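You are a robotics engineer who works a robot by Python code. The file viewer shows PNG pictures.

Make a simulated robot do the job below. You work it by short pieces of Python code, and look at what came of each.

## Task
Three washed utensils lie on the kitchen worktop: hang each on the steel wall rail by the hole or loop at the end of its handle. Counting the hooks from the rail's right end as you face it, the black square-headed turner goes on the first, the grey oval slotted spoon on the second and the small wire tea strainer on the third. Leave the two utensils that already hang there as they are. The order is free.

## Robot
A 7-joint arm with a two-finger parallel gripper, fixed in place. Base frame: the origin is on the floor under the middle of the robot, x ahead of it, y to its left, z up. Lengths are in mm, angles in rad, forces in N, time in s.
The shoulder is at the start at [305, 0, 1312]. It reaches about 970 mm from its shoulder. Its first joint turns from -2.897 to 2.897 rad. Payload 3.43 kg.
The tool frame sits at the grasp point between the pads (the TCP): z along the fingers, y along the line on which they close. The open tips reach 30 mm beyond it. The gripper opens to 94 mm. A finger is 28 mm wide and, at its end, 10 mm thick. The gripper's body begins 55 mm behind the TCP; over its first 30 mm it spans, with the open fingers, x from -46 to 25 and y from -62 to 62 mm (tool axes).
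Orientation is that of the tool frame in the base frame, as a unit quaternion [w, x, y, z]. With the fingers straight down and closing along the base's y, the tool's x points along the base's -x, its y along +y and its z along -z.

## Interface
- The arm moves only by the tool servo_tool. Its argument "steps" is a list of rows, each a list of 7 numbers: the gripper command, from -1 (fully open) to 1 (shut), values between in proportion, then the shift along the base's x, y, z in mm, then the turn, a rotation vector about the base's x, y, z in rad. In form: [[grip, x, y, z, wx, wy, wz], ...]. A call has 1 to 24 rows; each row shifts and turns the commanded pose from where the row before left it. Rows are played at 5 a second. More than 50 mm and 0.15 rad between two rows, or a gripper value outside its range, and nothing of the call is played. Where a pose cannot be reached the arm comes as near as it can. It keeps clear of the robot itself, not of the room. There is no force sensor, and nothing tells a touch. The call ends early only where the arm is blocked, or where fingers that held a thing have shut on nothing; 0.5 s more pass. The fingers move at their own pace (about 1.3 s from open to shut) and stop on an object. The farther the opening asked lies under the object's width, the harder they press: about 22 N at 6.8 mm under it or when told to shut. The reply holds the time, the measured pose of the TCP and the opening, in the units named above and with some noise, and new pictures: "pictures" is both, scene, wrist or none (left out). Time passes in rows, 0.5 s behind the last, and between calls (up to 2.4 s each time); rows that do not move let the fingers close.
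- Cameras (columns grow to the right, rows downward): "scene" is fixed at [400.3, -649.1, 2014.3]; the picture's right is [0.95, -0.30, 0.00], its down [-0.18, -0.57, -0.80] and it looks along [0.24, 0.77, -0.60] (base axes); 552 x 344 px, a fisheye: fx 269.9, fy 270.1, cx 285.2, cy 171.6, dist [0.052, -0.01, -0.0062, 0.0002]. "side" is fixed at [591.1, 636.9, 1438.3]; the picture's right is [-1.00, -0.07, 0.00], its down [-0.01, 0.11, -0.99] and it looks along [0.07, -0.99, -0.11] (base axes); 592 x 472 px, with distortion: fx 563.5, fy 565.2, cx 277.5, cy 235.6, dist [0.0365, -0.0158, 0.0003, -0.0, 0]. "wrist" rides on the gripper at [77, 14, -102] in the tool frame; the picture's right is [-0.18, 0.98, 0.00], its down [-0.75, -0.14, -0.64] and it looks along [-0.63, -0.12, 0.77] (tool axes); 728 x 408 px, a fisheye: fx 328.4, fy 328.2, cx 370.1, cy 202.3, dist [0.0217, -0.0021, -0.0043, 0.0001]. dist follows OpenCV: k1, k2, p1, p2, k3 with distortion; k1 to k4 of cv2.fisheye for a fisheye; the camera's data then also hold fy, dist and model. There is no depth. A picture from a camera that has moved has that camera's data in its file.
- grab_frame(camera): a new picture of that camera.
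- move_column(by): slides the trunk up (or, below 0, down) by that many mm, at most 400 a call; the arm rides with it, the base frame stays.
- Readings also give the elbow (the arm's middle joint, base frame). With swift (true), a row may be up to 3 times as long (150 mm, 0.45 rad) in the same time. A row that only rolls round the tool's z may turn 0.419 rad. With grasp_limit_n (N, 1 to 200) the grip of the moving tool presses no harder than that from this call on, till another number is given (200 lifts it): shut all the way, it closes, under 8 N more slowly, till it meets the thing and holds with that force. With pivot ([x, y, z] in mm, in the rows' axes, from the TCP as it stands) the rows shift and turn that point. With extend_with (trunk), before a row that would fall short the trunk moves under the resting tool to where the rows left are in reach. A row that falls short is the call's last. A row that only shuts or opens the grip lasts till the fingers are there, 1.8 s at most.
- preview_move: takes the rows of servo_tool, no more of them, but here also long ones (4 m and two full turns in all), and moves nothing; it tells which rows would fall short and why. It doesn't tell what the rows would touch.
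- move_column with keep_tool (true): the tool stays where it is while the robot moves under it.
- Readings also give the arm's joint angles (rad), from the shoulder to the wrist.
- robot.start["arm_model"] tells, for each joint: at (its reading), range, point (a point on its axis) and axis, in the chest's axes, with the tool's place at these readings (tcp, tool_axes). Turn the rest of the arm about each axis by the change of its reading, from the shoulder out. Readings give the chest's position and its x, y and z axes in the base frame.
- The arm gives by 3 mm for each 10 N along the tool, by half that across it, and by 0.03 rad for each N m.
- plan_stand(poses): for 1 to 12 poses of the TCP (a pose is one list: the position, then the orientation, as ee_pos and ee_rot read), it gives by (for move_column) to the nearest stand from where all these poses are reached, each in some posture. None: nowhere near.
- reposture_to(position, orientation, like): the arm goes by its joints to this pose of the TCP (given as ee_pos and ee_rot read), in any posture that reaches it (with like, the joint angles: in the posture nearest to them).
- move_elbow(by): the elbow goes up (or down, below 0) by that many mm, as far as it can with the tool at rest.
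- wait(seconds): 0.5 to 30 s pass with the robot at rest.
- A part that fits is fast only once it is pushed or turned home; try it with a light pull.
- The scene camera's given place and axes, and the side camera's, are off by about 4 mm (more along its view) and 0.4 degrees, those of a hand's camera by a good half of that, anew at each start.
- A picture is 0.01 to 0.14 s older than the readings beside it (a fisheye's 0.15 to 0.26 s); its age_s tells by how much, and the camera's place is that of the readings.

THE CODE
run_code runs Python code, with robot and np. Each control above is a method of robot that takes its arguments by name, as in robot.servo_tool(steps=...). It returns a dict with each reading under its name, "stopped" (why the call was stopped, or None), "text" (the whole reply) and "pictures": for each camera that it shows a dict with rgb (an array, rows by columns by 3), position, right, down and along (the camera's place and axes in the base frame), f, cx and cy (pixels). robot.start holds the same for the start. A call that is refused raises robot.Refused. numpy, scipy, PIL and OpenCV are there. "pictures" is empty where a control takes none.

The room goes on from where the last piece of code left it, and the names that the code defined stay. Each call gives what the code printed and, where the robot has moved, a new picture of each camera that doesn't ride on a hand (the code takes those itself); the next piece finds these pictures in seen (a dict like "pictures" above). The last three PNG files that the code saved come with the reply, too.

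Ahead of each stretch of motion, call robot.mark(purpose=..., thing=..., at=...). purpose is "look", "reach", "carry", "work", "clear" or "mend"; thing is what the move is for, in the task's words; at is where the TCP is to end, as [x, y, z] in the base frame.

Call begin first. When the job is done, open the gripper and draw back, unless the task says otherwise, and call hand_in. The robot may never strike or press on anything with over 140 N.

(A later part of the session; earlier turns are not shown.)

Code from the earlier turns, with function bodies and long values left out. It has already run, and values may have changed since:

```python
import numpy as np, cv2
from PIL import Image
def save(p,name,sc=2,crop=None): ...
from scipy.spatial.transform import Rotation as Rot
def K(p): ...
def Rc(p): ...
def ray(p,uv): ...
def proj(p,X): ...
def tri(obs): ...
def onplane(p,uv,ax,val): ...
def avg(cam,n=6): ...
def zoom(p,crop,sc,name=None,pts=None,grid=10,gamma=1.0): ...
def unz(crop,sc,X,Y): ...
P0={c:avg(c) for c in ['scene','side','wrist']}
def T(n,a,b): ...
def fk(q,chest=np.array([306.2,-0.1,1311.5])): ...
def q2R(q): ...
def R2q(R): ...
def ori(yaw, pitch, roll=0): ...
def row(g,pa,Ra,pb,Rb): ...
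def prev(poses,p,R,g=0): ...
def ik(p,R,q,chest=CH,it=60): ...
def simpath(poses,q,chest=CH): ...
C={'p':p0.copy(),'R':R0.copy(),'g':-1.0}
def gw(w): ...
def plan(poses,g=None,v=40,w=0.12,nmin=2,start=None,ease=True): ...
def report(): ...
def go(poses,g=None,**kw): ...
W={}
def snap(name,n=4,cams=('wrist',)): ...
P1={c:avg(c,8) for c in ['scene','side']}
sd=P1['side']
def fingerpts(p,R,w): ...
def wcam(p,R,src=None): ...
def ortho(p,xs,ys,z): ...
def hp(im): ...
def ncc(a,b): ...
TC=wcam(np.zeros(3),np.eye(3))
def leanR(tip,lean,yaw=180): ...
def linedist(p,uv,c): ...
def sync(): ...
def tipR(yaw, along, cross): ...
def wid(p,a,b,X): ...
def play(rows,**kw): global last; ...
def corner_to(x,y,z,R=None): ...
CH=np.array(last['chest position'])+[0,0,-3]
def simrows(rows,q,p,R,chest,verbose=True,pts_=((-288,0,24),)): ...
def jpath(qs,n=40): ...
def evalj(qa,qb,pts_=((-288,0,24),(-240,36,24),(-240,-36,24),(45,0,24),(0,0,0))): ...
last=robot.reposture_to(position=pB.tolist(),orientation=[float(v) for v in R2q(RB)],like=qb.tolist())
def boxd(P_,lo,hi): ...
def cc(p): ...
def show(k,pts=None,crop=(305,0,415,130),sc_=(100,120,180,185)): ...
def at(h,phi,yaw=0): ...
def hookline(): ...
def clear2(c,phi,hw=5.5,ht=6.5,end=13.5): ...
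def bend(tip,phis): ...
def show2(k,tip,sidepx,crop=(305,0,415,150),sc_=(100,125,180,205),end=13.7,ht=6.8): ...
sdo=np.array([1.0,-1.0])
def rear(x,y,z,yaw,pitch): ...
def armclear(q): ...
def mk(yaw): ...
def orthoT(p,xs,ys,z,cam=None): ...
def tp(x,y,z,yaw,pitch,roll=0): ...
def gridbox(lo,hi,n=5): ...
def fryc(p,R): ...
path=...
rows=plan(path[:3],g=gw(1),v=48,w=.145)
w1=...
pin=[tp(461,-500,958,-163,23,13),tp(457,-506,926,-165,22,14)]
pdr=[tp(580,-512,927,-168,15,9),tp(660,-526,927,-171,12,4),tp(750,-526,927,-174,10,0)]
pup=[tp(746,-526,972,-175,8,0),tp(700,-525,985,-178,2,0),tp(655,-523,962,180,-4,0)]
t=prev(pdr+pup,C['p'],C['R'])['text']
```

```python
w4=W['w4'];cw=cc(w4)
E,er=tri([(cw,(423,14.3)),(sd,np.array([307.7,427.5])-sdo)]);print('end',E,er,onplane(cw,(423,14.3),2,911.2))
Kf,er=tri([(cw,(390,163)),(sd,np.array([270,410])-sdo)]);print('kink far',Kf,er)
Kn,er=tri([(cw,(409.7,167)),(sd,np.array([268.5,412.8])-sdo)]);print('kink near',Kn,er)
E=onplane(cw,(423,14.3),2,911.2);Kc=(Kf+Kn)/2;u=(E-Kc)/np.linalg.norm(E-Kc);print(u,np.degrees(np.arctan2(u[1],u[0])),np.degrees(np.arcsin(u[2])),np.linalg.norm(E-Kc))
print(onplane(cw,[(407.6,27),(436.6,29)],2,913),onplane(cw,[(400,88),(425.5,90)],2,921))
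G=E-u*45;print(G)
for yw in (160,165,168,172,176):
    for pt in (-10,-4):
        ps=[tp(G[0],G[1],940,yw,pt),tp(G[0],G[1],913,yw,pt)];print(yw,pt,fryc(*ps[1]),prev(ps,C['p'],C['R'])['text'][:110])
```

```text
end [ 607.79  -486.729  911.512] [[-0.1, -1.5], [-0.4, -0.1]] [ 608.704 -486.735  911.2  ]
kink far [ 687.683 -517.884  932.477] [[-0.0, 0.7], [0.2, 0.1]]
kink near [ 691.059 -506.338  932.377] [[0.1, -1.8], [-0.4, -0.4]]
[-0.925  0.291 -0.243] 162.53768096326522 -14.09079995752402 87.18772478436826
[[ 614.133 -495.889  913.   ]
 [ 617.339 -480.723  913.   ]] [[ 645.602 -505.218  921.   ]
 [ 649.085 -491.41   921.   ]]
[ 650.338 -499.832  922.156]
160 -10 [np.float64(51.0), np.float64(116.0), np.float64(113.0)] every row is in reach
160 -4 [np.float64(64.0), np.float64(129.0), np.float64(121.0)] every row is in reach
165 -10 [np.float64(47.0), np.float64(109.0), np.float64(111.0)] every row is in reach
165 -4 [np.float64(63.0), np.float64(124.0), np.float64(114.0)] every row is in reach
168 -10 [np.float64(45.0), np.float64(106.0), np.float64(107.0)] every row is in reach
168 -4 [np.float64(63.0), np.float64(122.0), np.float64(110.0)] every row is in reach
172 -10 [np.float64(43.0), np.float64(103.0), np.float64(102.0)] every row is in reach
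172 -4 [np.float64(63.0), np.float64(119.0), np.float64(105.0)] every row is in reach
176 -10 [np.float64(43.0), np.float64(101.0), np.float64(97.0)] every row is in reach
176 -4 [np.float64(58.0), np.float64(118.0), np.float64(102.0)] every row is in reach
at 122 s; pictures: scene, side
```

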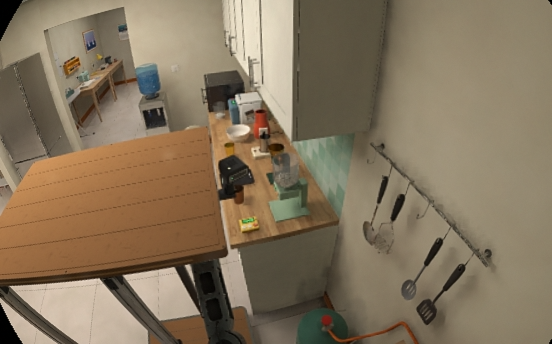

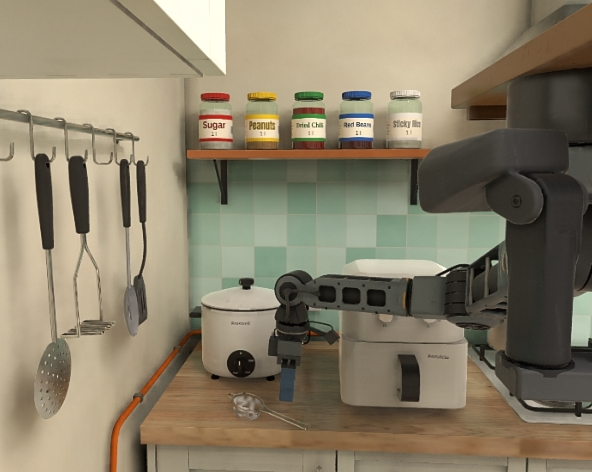

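```python
G=E-u*47
ps=[tp(G[0],G[1],942,163,-6),tp(G[0]+1,G[1]-.3,912.3,163,-6)]
robot.mark(purpose='reach',thing='small wire tea strainer',at=ps[1][0].round().tolist())
go(ps,g=gw(32),v=15,w=.1)
snap('w5',4,('wrist','side'))
zoom(W['w5'],(250,0,480,280),4,'a.png',gamma=.8,grid=10,pts=proj(cc(W['w5']),[E,Kf,Kn]))
zoom(W['w5_side'],(210,370,340,445),11,'b.png',gamma=.8)
```

```text
time_s: 124.0
ee_pos: [647.7, -498.8, 942.3]
ee_rot: [0.053, 0.148, 0.988, -0.006]
gripper_width: 32.8
joint angles: [1.648, 0.841, -1.183, 1.421, -2.346, 1.644, 2.99]
elbow: [317.3, -312.0, 1112.9]
joints allow a turn about the tool's z of: [0.349, -6.283]
trunk travel left (down, up): [-484.0, 6.0]
chest position: [306.7, -2.2, 1368.3]
chest axes: [[1.0, 0.0, -0.0013], [0.0, 1.0, 0.0008], [0.0013, -0.0008, 1.0]]
cmd [ 650.19  -499.797  942.136] err [-2.49   0.997  0.164] [ 0.003 -0.003 -0.   ]
at 124 s; pictures: scene, side, a.png, b.png
```

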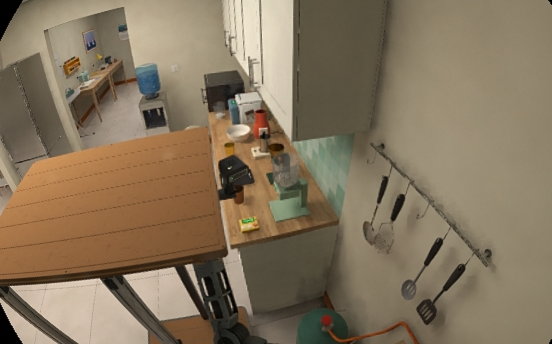

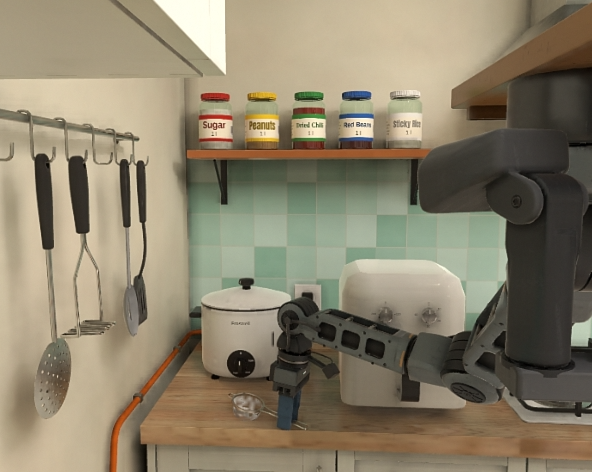

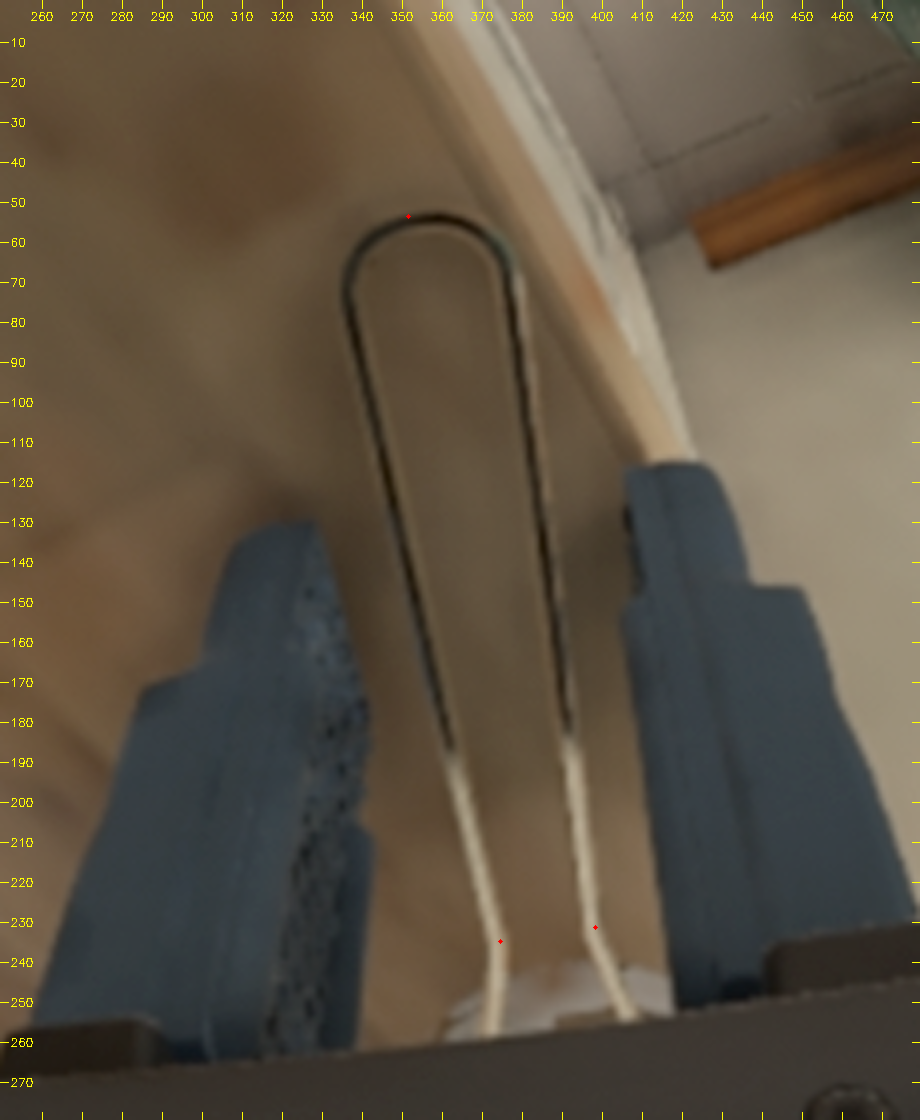

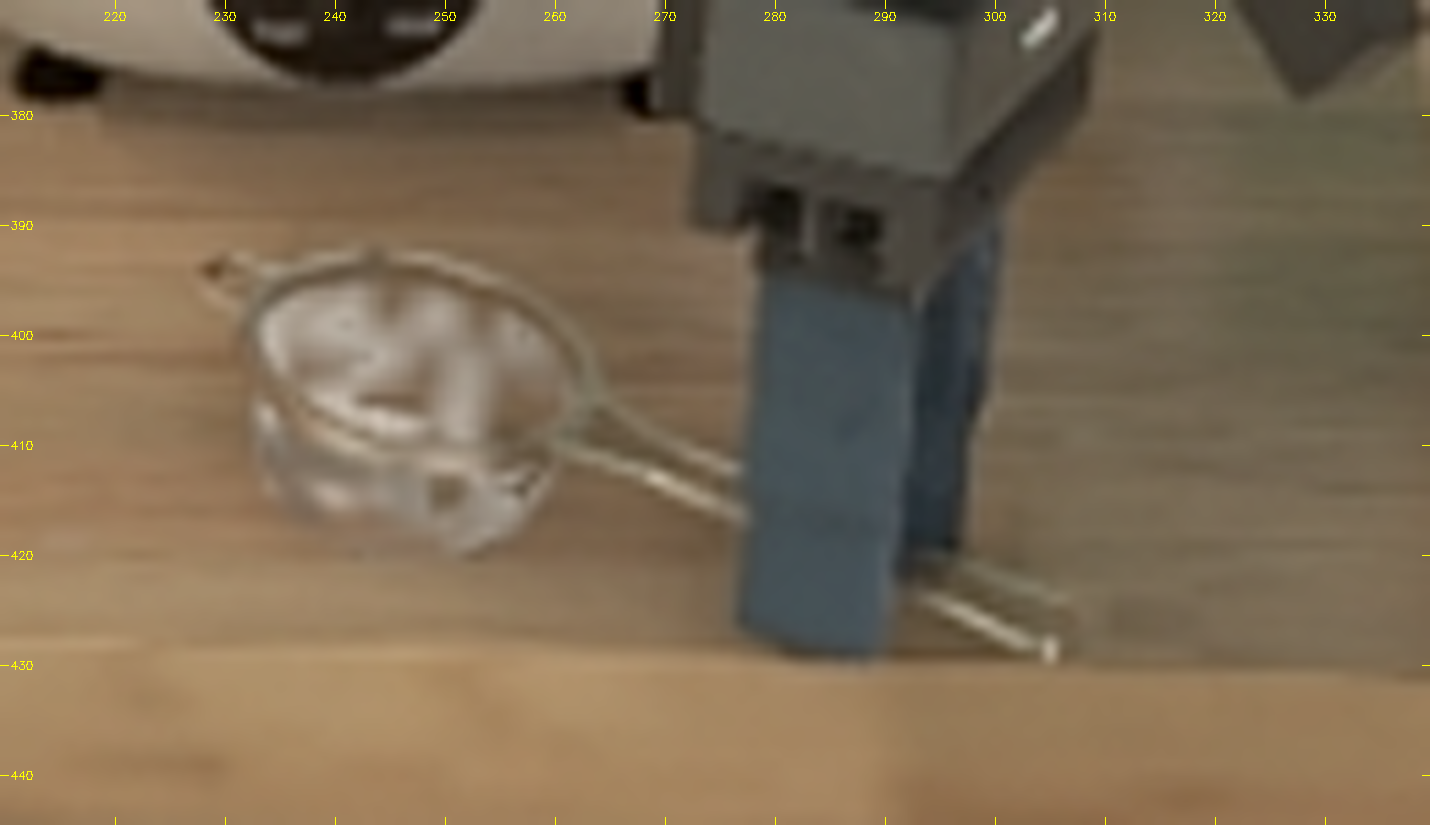

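```python
play([[1,0,0,0,0,0,0]])
snap('w6',3)
if not last['stopped'] and last['gripper_width']>9:
    robot.mark(purpose='carry',thing='small wire tea strainer',at=[922,-271,1408])
    go([(C['p']+[3,-3,35],ori(167,-6))],v=12)
    snap('w7',3,('wrist','side'))
    Image.fromarray(np.hstack([zoom(W[k],(270,0,470,280),4,gamma=.8,grid=10) for k in ('w6','w7')])).save('a.png')
    zoom(W['w7_side'],(210,360,340,435),11,'b.png',gamma=.8)
```

```text
time_s: 124.7
ee_pos: [648.0, -498.9, 941.7]
ee_rot: [0.052, 0.148, 0.988, -0.006]
gripper_width: 17.4
joint angles: [1.648, 0.841, -1.183, 1.417, -2.344, 1.644, 2.99]
elbow: [317.3, -312.0, 1112.9]
joints allow a turn about the tool's z of: [0.349, -6.283]
trunk travel left (down, up): [-484.0, 6.0]
chest position: [306.7, -2.2, 1368.3]
chest axes: [[1.0, 0.0, -0.0012], [0.0, 1.0, 0.0008], [0.0012, -0.0008, 1.0]]
cmd [ 650.19  -499.797  942.136] err [-2.19   0.897 -0.436] [ 0.003 -0.001 -0.   ]
time_s: 125.9
ee_pos: [650.7, -503.6, 976.7]
ee_rot: [0.054, 0.112, 0.992, -0.005]
gripper_width: 17.1
joint angles: [1.644, 0.887, -1.164, 1.452, -2.297, 1.695, 2.943]
elbow: [318.0, -321.3, 1129.0]
joints allow a turn about the tool's z of: [0.349, -6.109]
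trunk travel left (down, up): [-484.0, 6.0]
chest position: [306.7, -2.3, 1368.3]
chest axes: [[1.0, 0.0, -0.0012], [0.0, 1.0, 0.0009], [0.0012, -0.0009, 1.0]]
cmd [ 653.19  -502.797  977.136] err [-2.49  -0.803 -0.436] [ 0.001 -0.004  0.002]
at 126 s; pictures: scene, side, a.png, b.png
```

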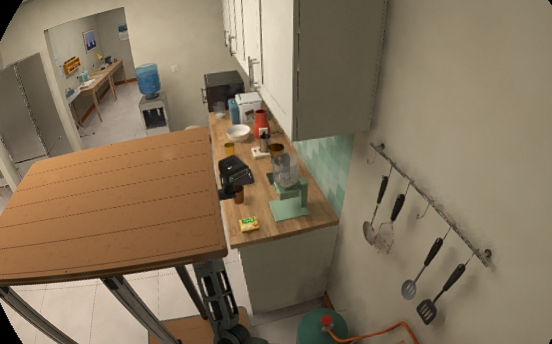

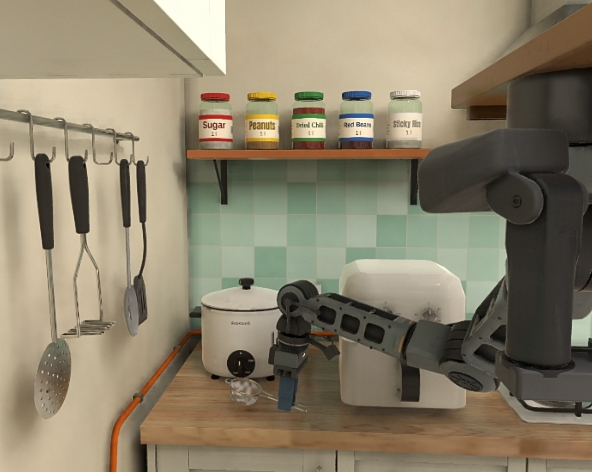

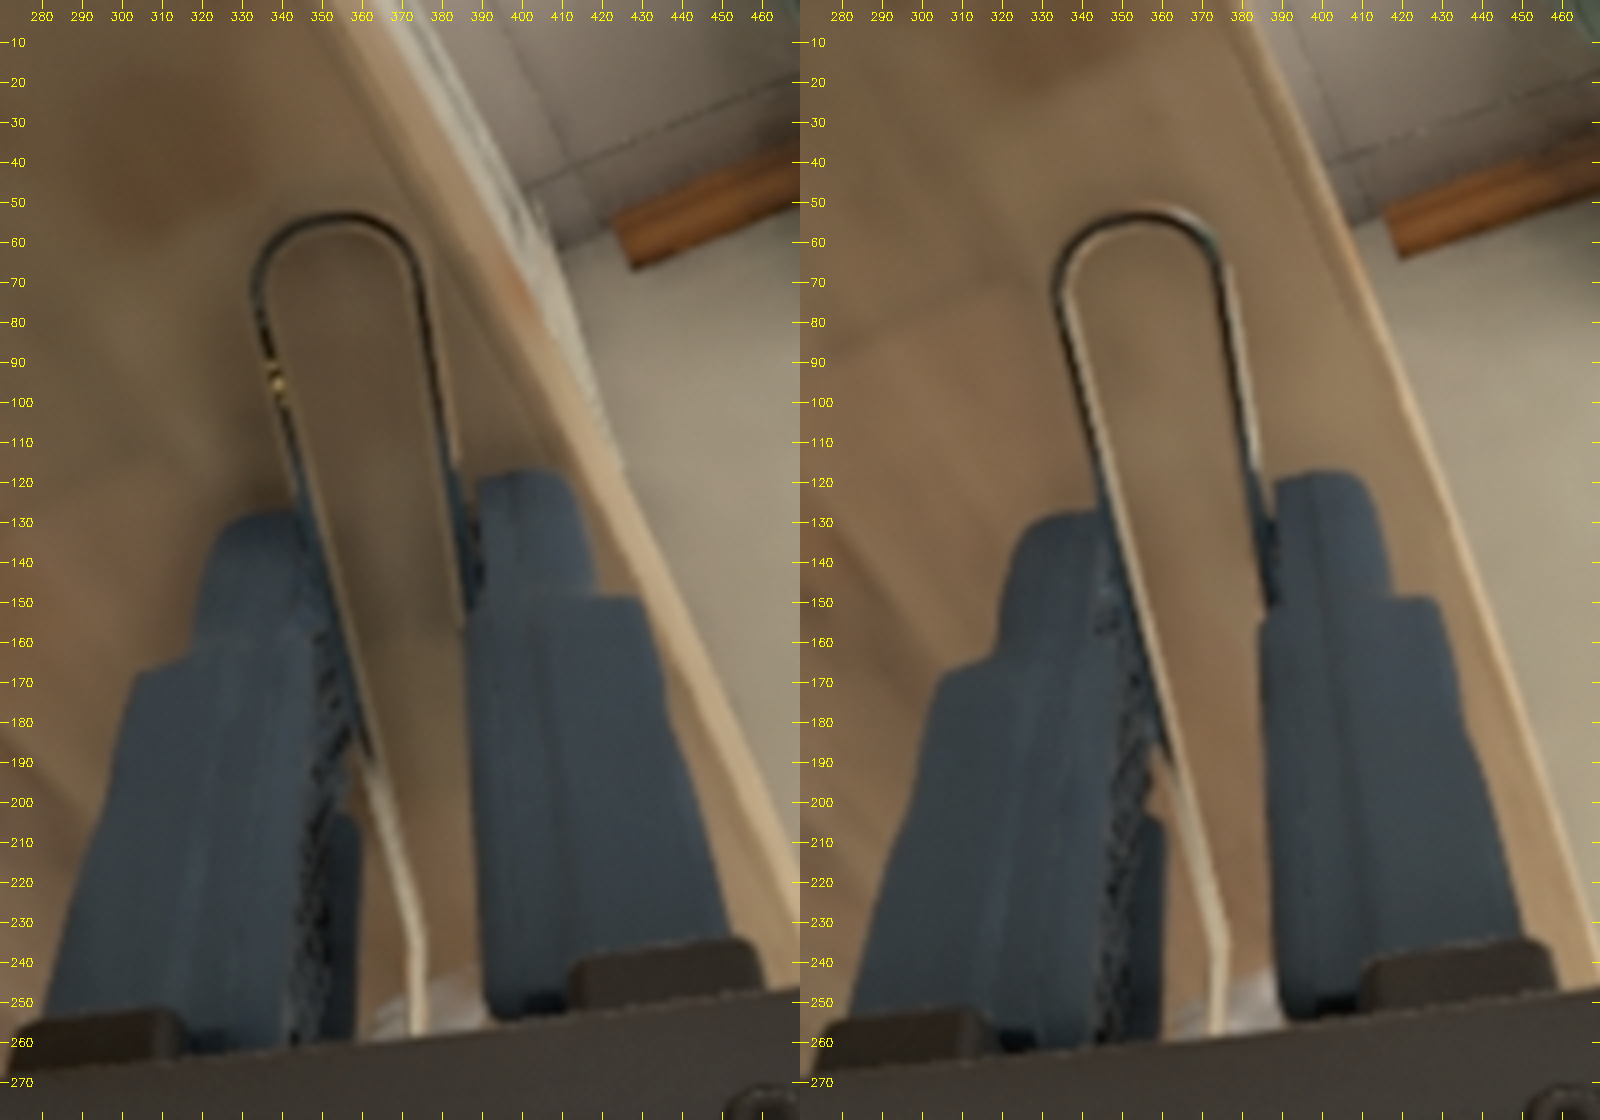

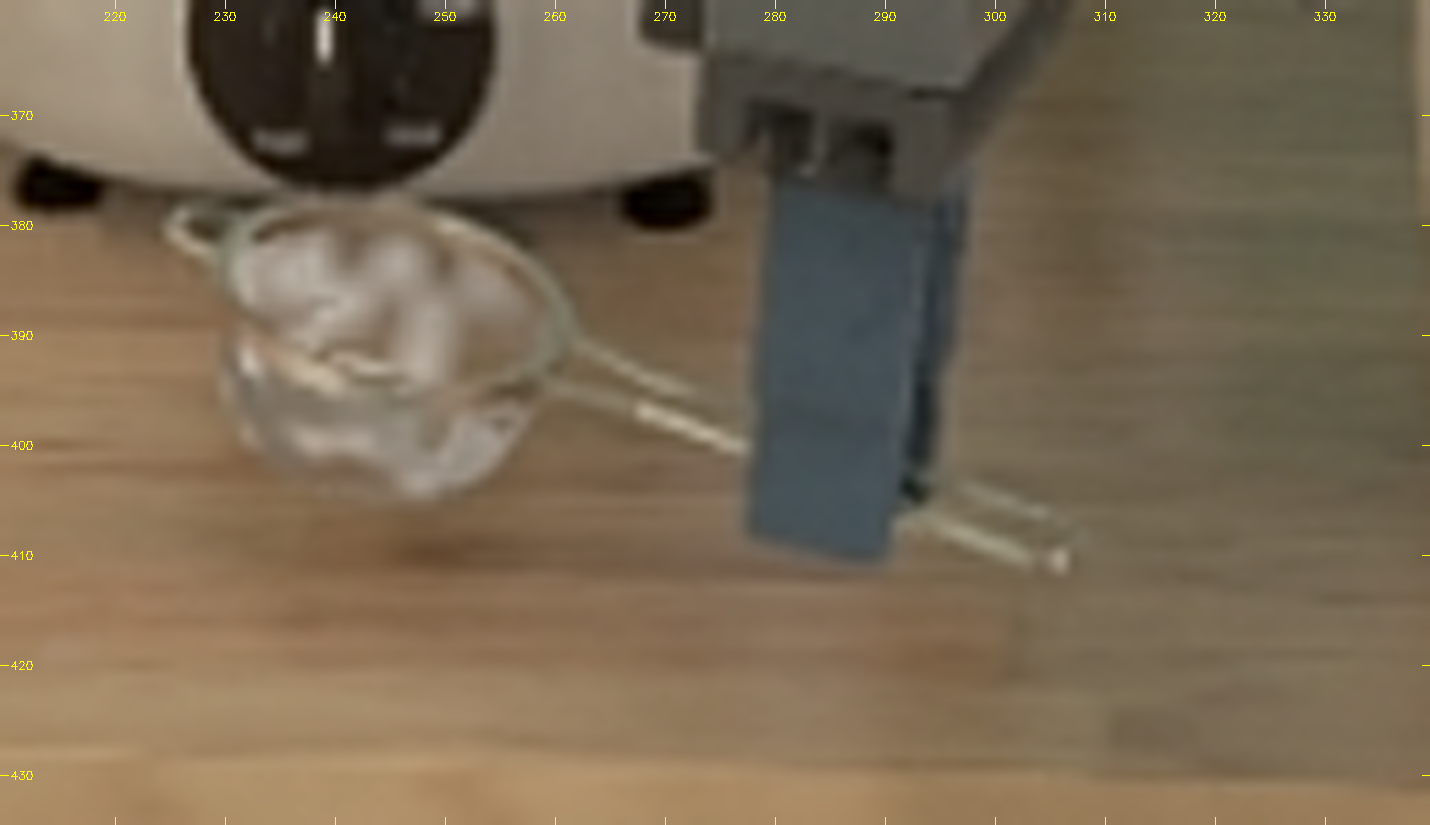

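```python
w6=W['w6'];Et=onplane(TC,(353.5,53.7),2,(w6['cR'].T@(E-w6['cp']))[2]);print(Et)
RU=Rot.from_euler('y',-8,degrees=True).as_matrix();holeT=Et-12*RU[:,0];print(holeT)
tip3=np.array([929.3,-270.3,1471.6])
qc=np.array(last['joint angles'])
path=[((665,-460,1070),ori(195,-3)),((720,-360,1290),ori(280,18)),((810,-285,1450),ori(348,40)),at(tip3+[-26,0,10],38)]
fin=[at(tip3+[0,0,7],38),at(tip3+[1,0,-10],42),at(tip3+[6,0,-18],60),at(tip3+[13,0,-23],80),at(tip3+[15,0,-27],86)]
rows=plan(path,v=48,w=.147);print(len(rows))
Q=simrows(rows,qc,C['p'],C['R'],CH,False);print(Q.min(0),Q.max(0),Q[-1],min(armclear(q)['fry_arm'] for q in Q),min(armclear(q)['fry_hand'] for q in Q))
t=prev(path+fin,C['p'],C['R'],g=1)['text'];print(t)
if t.startswith('every'):
    play(rows)
    snap('w8',2);snap('w8',5,('wrist','side'));show2('w8',tip3,(111.3,151.6),sc_=(85,120,165,200),end=12,ht=0)
```

```text
[46.289  1.055 26.22 ]
[34.405  1.055 24.55 ]
25
[ 1.275  0.913 -1.209  1.469 -2.271  1.491  0.411] [ 1.63   1.6   -0.911  1.957 -1.788  2.023  2.906] [ 1.275  1.587 -0.911  1.74  -1.788  1.491  0.411] 97.0 68.0
every row is in reach
time_s: 132.6
ee_pos: [860.1, -269.3, 1474.4]
ee_rot: [0.0, 0.922, -0.001, 0.388]
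gripper_width: 17.1
joint angles: [1.381, 1.738, -1.068, 1.752, -1.641, 1.304, 0.447]
elbow: [414.4, -379.8, 1453.6]
joints allow a turn about the tool's z of: [2.618, -3.316]
trunk travel left (down, up): [-484.0, 6.0]
chest position: [306.2, -0.7, 1366.5]
chest axes: [[1.0, 0.0, -0.0014], [0.0, 1.0, 0.0007], [0.0014, -0.0007, 1.0]]
cmd [ 861.74  -269.245 1473.905] err [-1.64  -0.055  0.495] [ 0.001  0.006 -0.002]
at 133 s; pictures: scene, side, a.png
```

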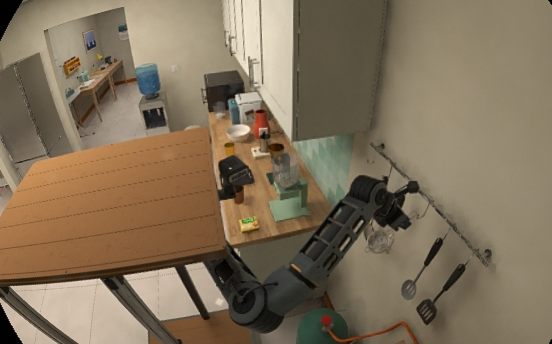

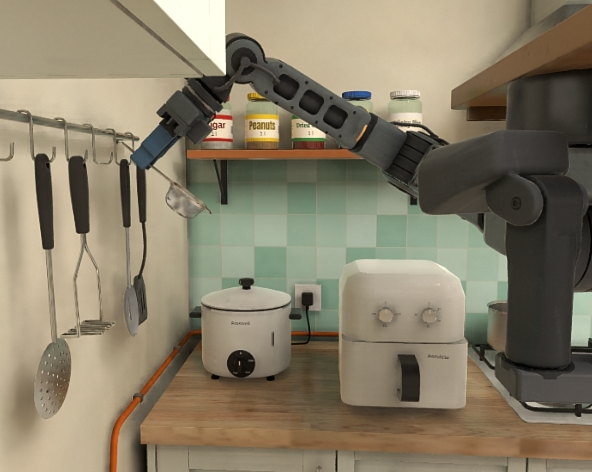

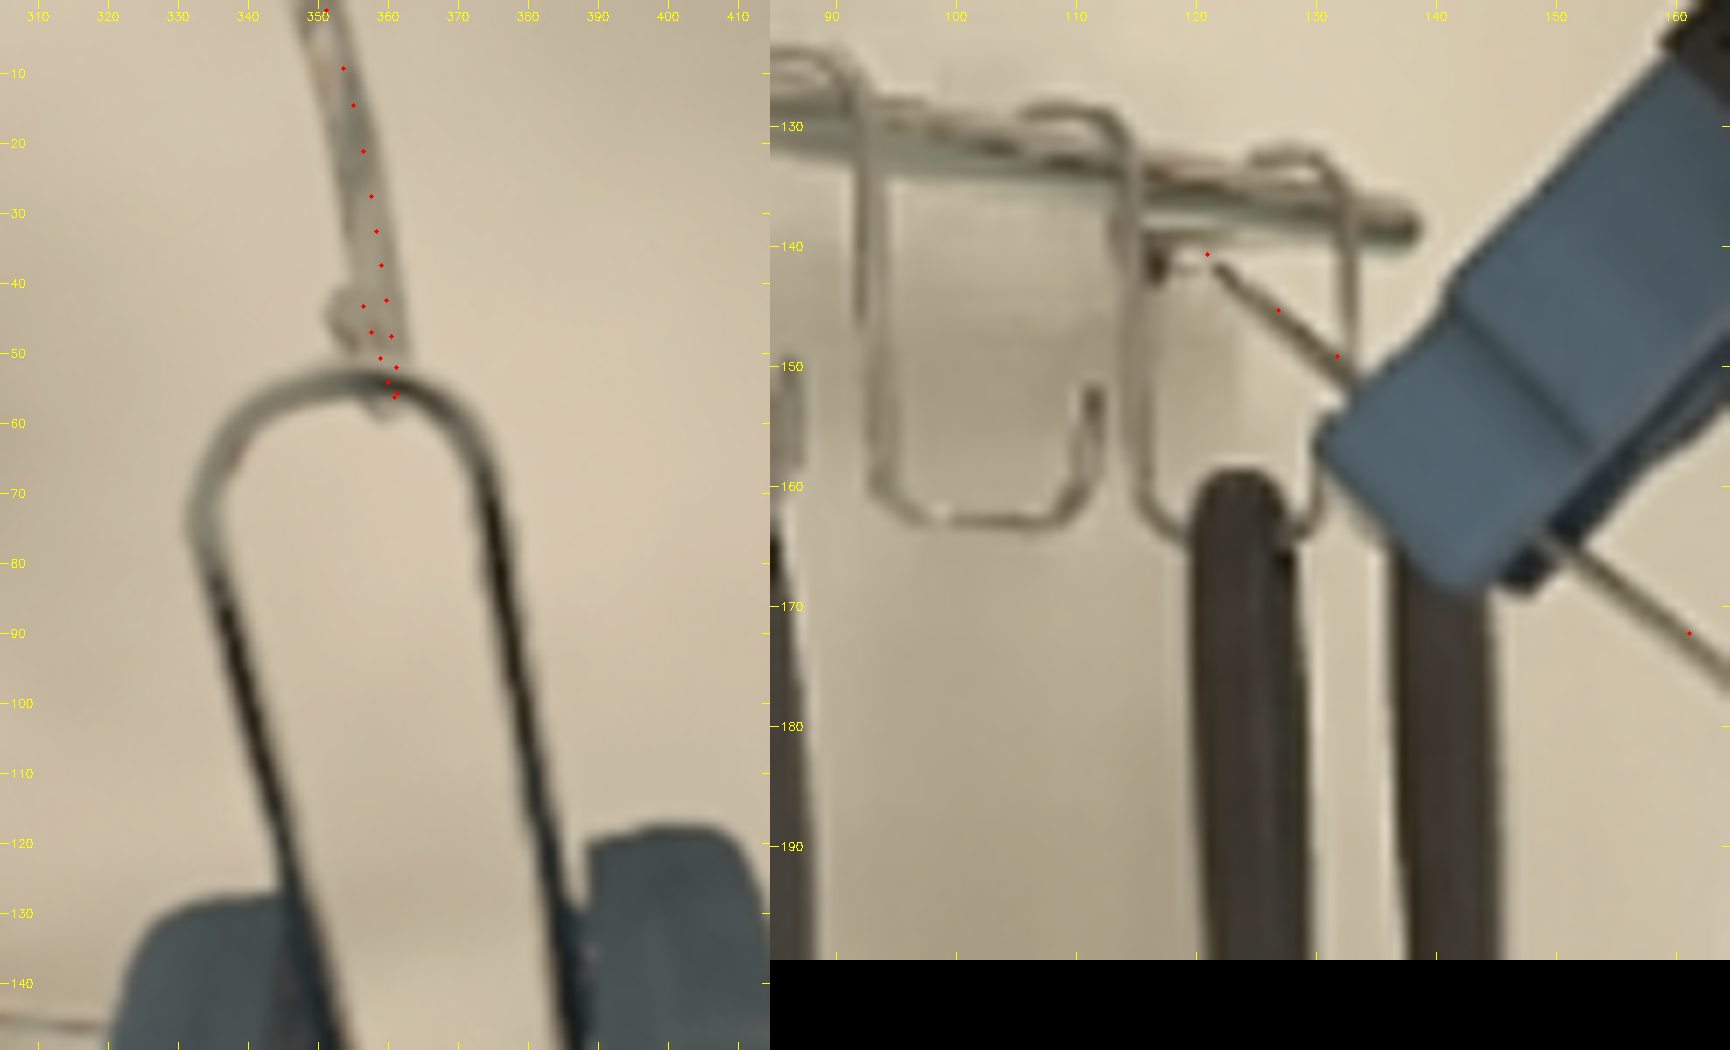

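```python
tip3=tip3+[0,.5,0]
go([at(tip3+[-8,0,10],38),at(tip3+[0,0,4],39),at(tip3+[1.5,0,-10],44),at(tip3+[5,0,-16],55)],v=9,w=.08)
snap('w9',5,('wrist','side'));show2('w9',tip3,(111.3,151.6),sc_=(85,120,165,200),end=12,ht=0)
```

```text
time_s: 134.8
ee_pos: [893.2, -269.2, 1435.9]
ee_rot: [-0.001, 0.854, -0.002, 0.52]
gripper_width: 17.1
joint angles: [1.4, 1.555, -1.126, 1.887, -1.976, 1.028, 0.55]
elbow: [408.1, -389.4, 1379.0]
joints allow a turn about the tool's z of: [3.316, -2.269]
trunk travel left (down, up): [-484.0, 6.0]
chest position: [305.8, -1.0, 1366.6]
chest axes: [[1.0, 0.0, -0.0011], [0.0, 1.0, 0.0009], [0.0011, -0.0009, 1.0]]
cmd [ 896.806 -268.745 1436.09 ] err [-3.606 -0.455 -0.19 ] [ 0.004  0.006 -0.002]
at 135 s; pictures: scene, side, a.png
```

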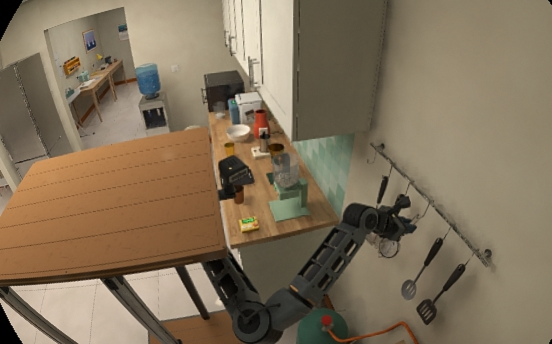

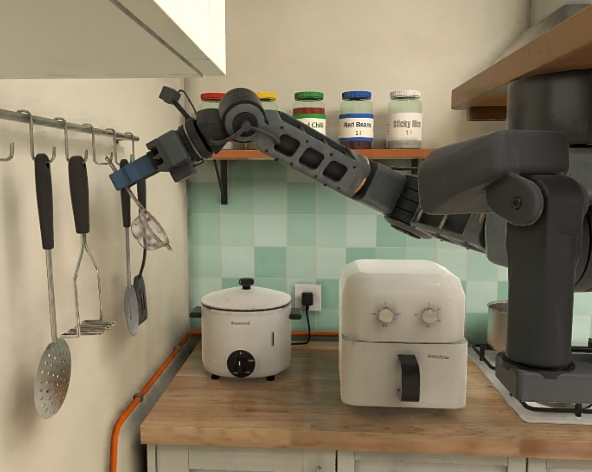

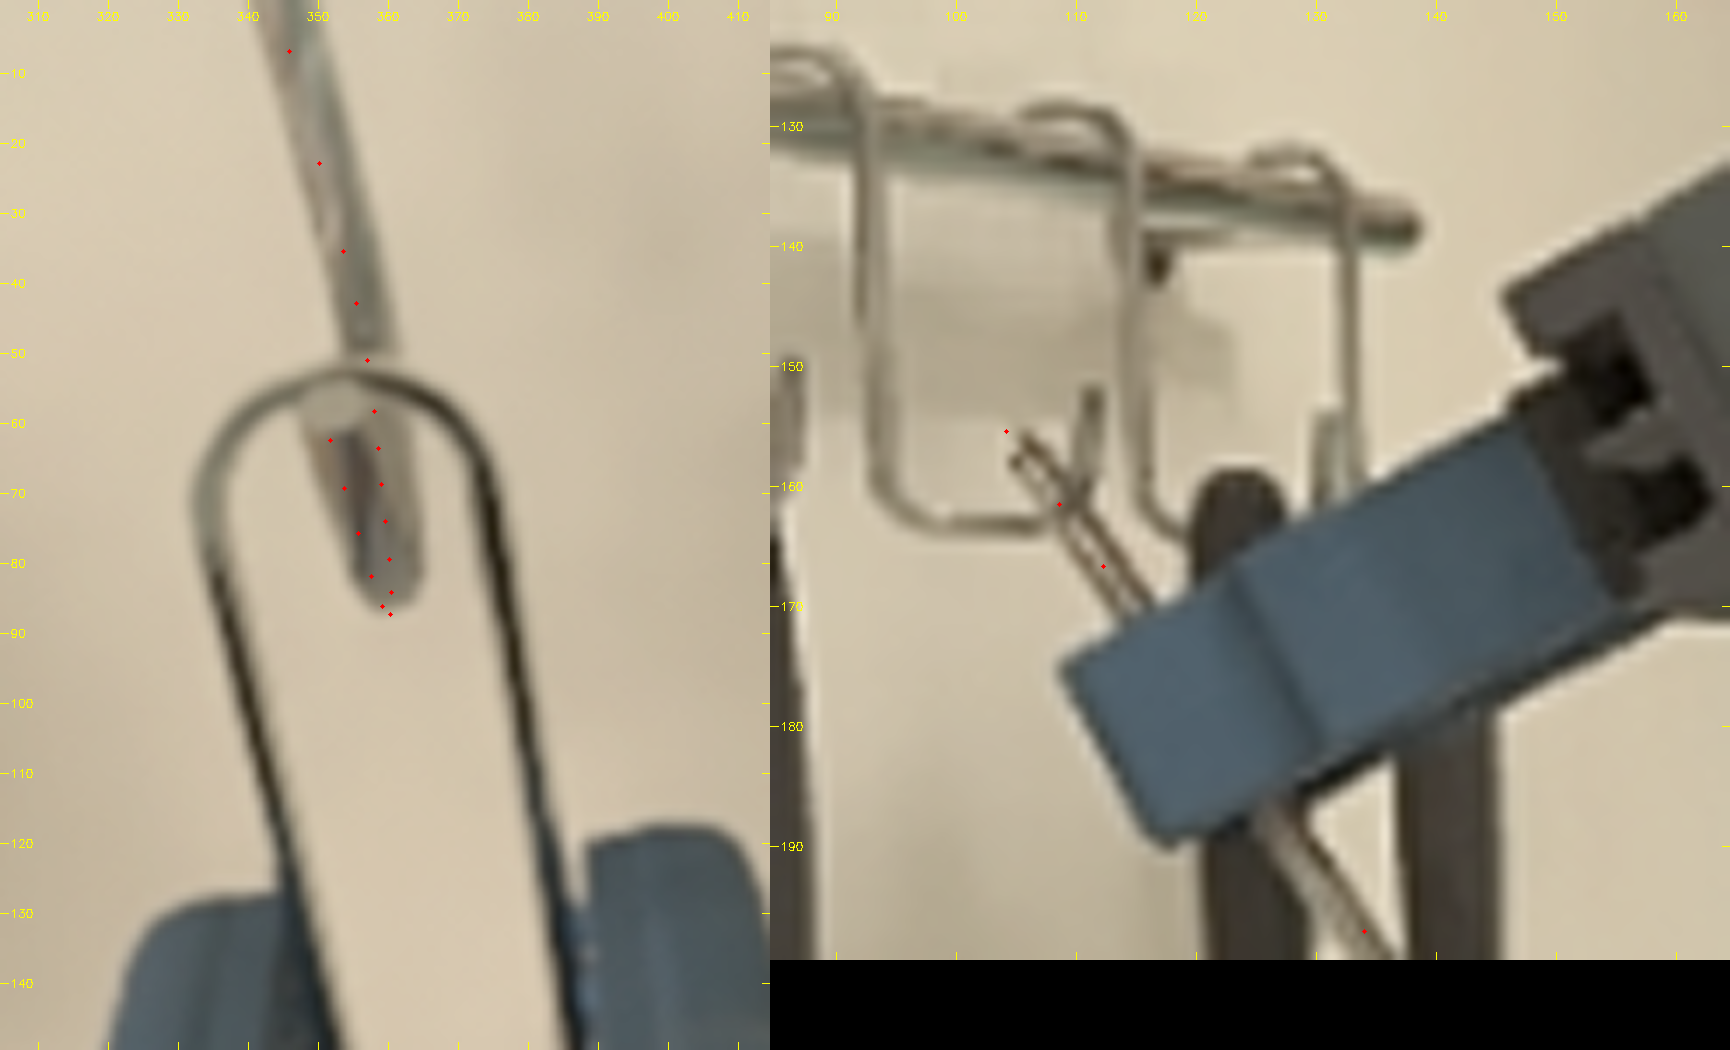

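```python
go([at(tip3+[10,0,-20],70),at(tip3+[14,0,-23],81),at(tip3+[15,0,-25.3],85)],v=9,w=.09)
snap('w10',5,('wrist','side'));show2('w10',tip3,(111.3,151.6),sc_=(75,120,155,200),end=12,ht=0)
```

```text
time_s: 136.7
ee_pos: [919.7, -267.3, 1411.8]
ee_rot: [-0.001, 0.691, -0.002, 0.723]
gripper_width: 17.1
joint angles: [1.36, 1.15, -1.103, 1.963, -2.58, 0.654, 0.614]
elbow: [417.3, -360.1, 1220.7]
joints allow a turn about the tool's z of: [4.014, -4.189]
trunk travel left (down, up): [-484.0, 6.0]
chest position: [306.2, -0.8, 1366.5]
chest axes: [[1.0, -0.0001, -0.0014], [0.0001, 1.0, 0.0007], [0.0014, -0.0007, 1.0]]
cmd [ 921.584 -268.745 1410.657] err [-1.884  1.445  1.143] [ 0.004  0.007 -0.001]
at 137 s; pictures: scene, side, a.png
```

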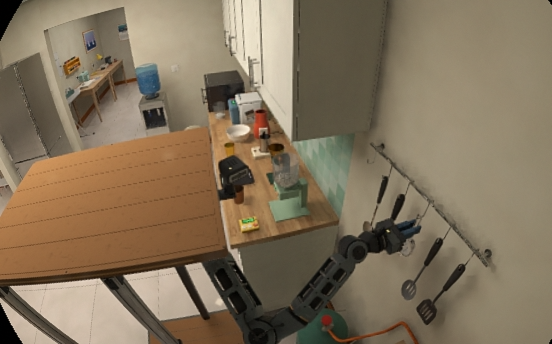

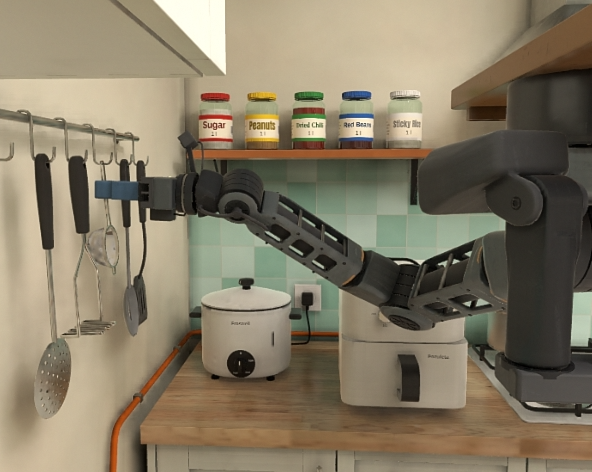

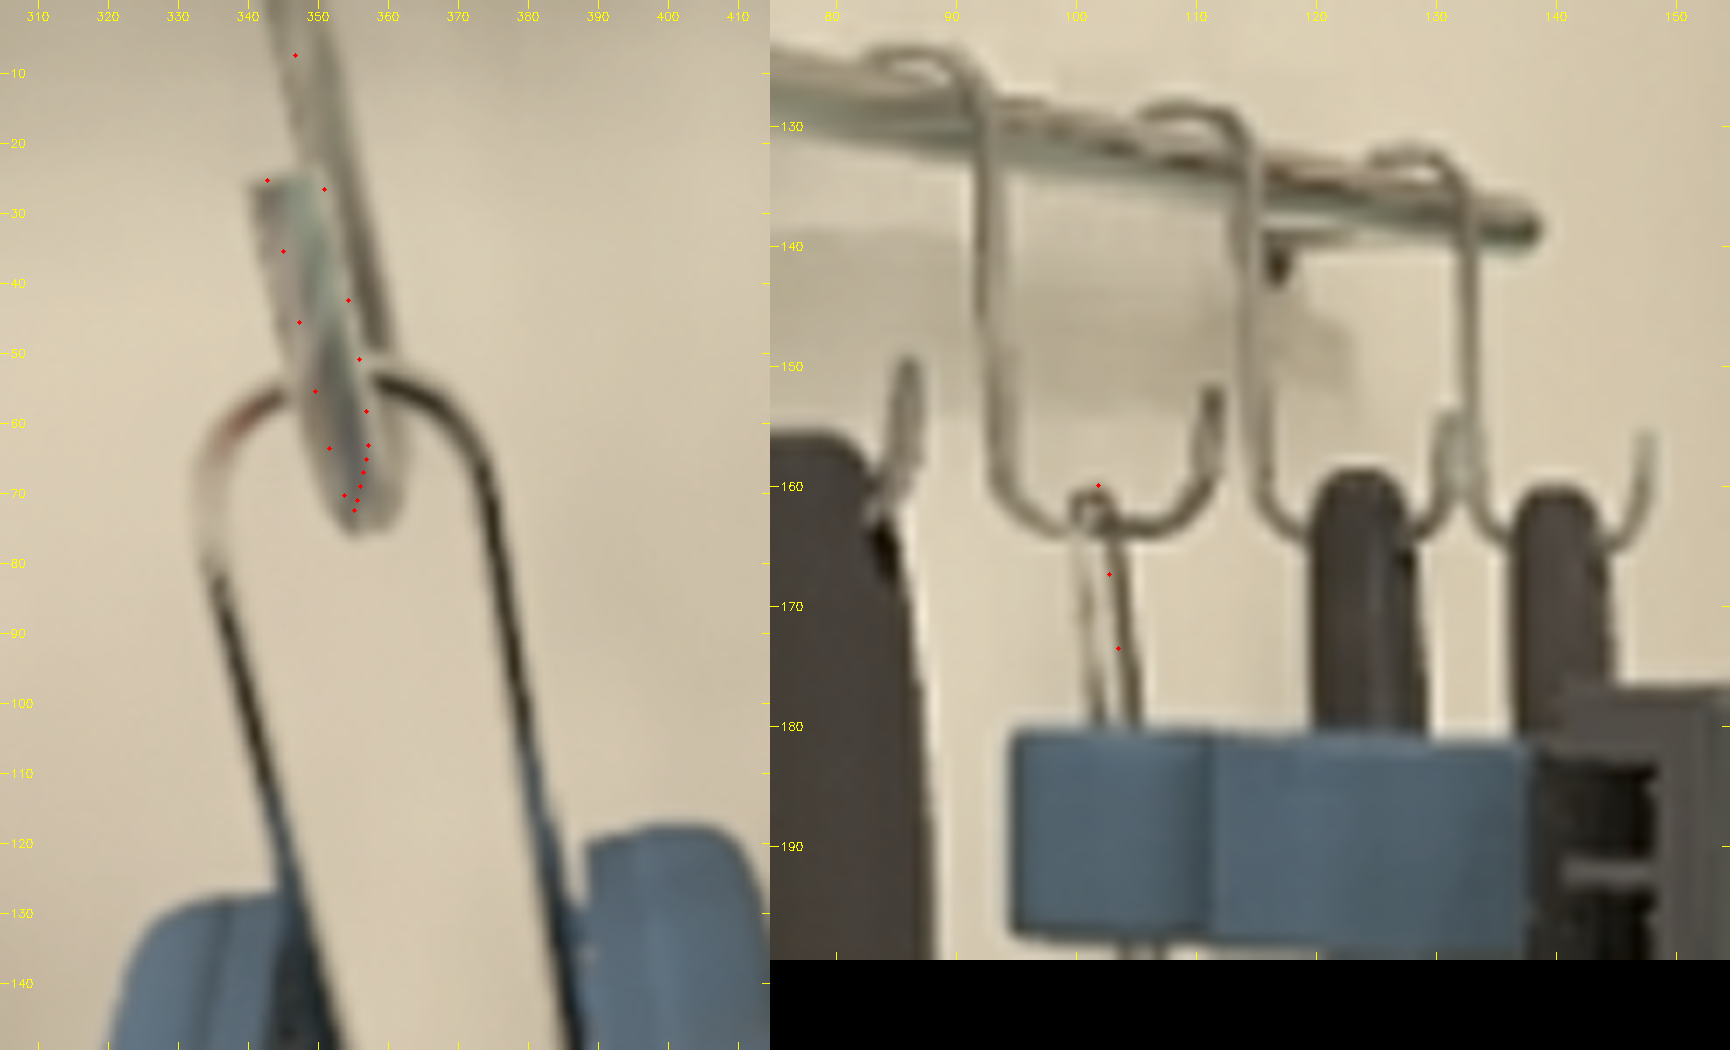

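```python
robot.mark(purpose='clear',thing='small wire tea strainer',at=[790,-275,1425])
g=gw(42)
st=dict(C);st['g']=g;st['p']=C['p']+[0,0,-1]
path=[(C['p']-35*C['R'][:,2],C['R']),((790,-275,1425),C['R'])]
t=prev(path,C['p'],C['R'])['text'];print(t)
if t.startswith('every'):
    play([[1,0,0,-1,0,0,0],[g,0,0,0,0,0,0]]+plan(path,start=st,v=30,g=-1))
    last=robot.wait(seconds=2)
    snap('z',5,('wrist','side','scene'))
    zoom(W['z'],(0,0,728,408),2,'a.png',grid=0)
    Image.fromarray(np.hstack([zoom(W['z_side'],(0,95,180,430),3,grid=0),zoom(P1['side'],(0,95,180,430),3,grid=0)])).save('b.png')
    Image.fromarray(np.vstack([zoom(W['z_side'],(170,250,480,440),4,grid=0),zoom(P0['side'],(170,250,480,440),4,grid=0)])).save('c.png')
```

```text
every row is in reach
time_s: 139.2
ee_pos: [786.9, -273.7, 1425.0]
ee_rot: [-0.002, 0.69, 0.001, 0.724]
gripper_width: 94.2
joint angles: [1.677, 1.143, -1.124, 2.278, -2.421, 0.71, 0.616]
elbow: [300.5, -377.5, 1214.4]
joints allow a turn about the tool's z of: [3.142, -4.189]
trunk travel left (down, up): [-484.0, 6.0]
chest position: [306.0, -0.7, 1366.2]
chest axes: [[1.0, 0.0001, -0.0012], [-0.0001, 1.0, 0.0007], [0.0012, -0.0007, 1.0]]
cmd [ 790. -275. 1425.] err [-3.1  1.3  0. ] [0.001 0.004 0.004]
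at 141 s; pictures: scene, side, a.png, b.png, c.png
```

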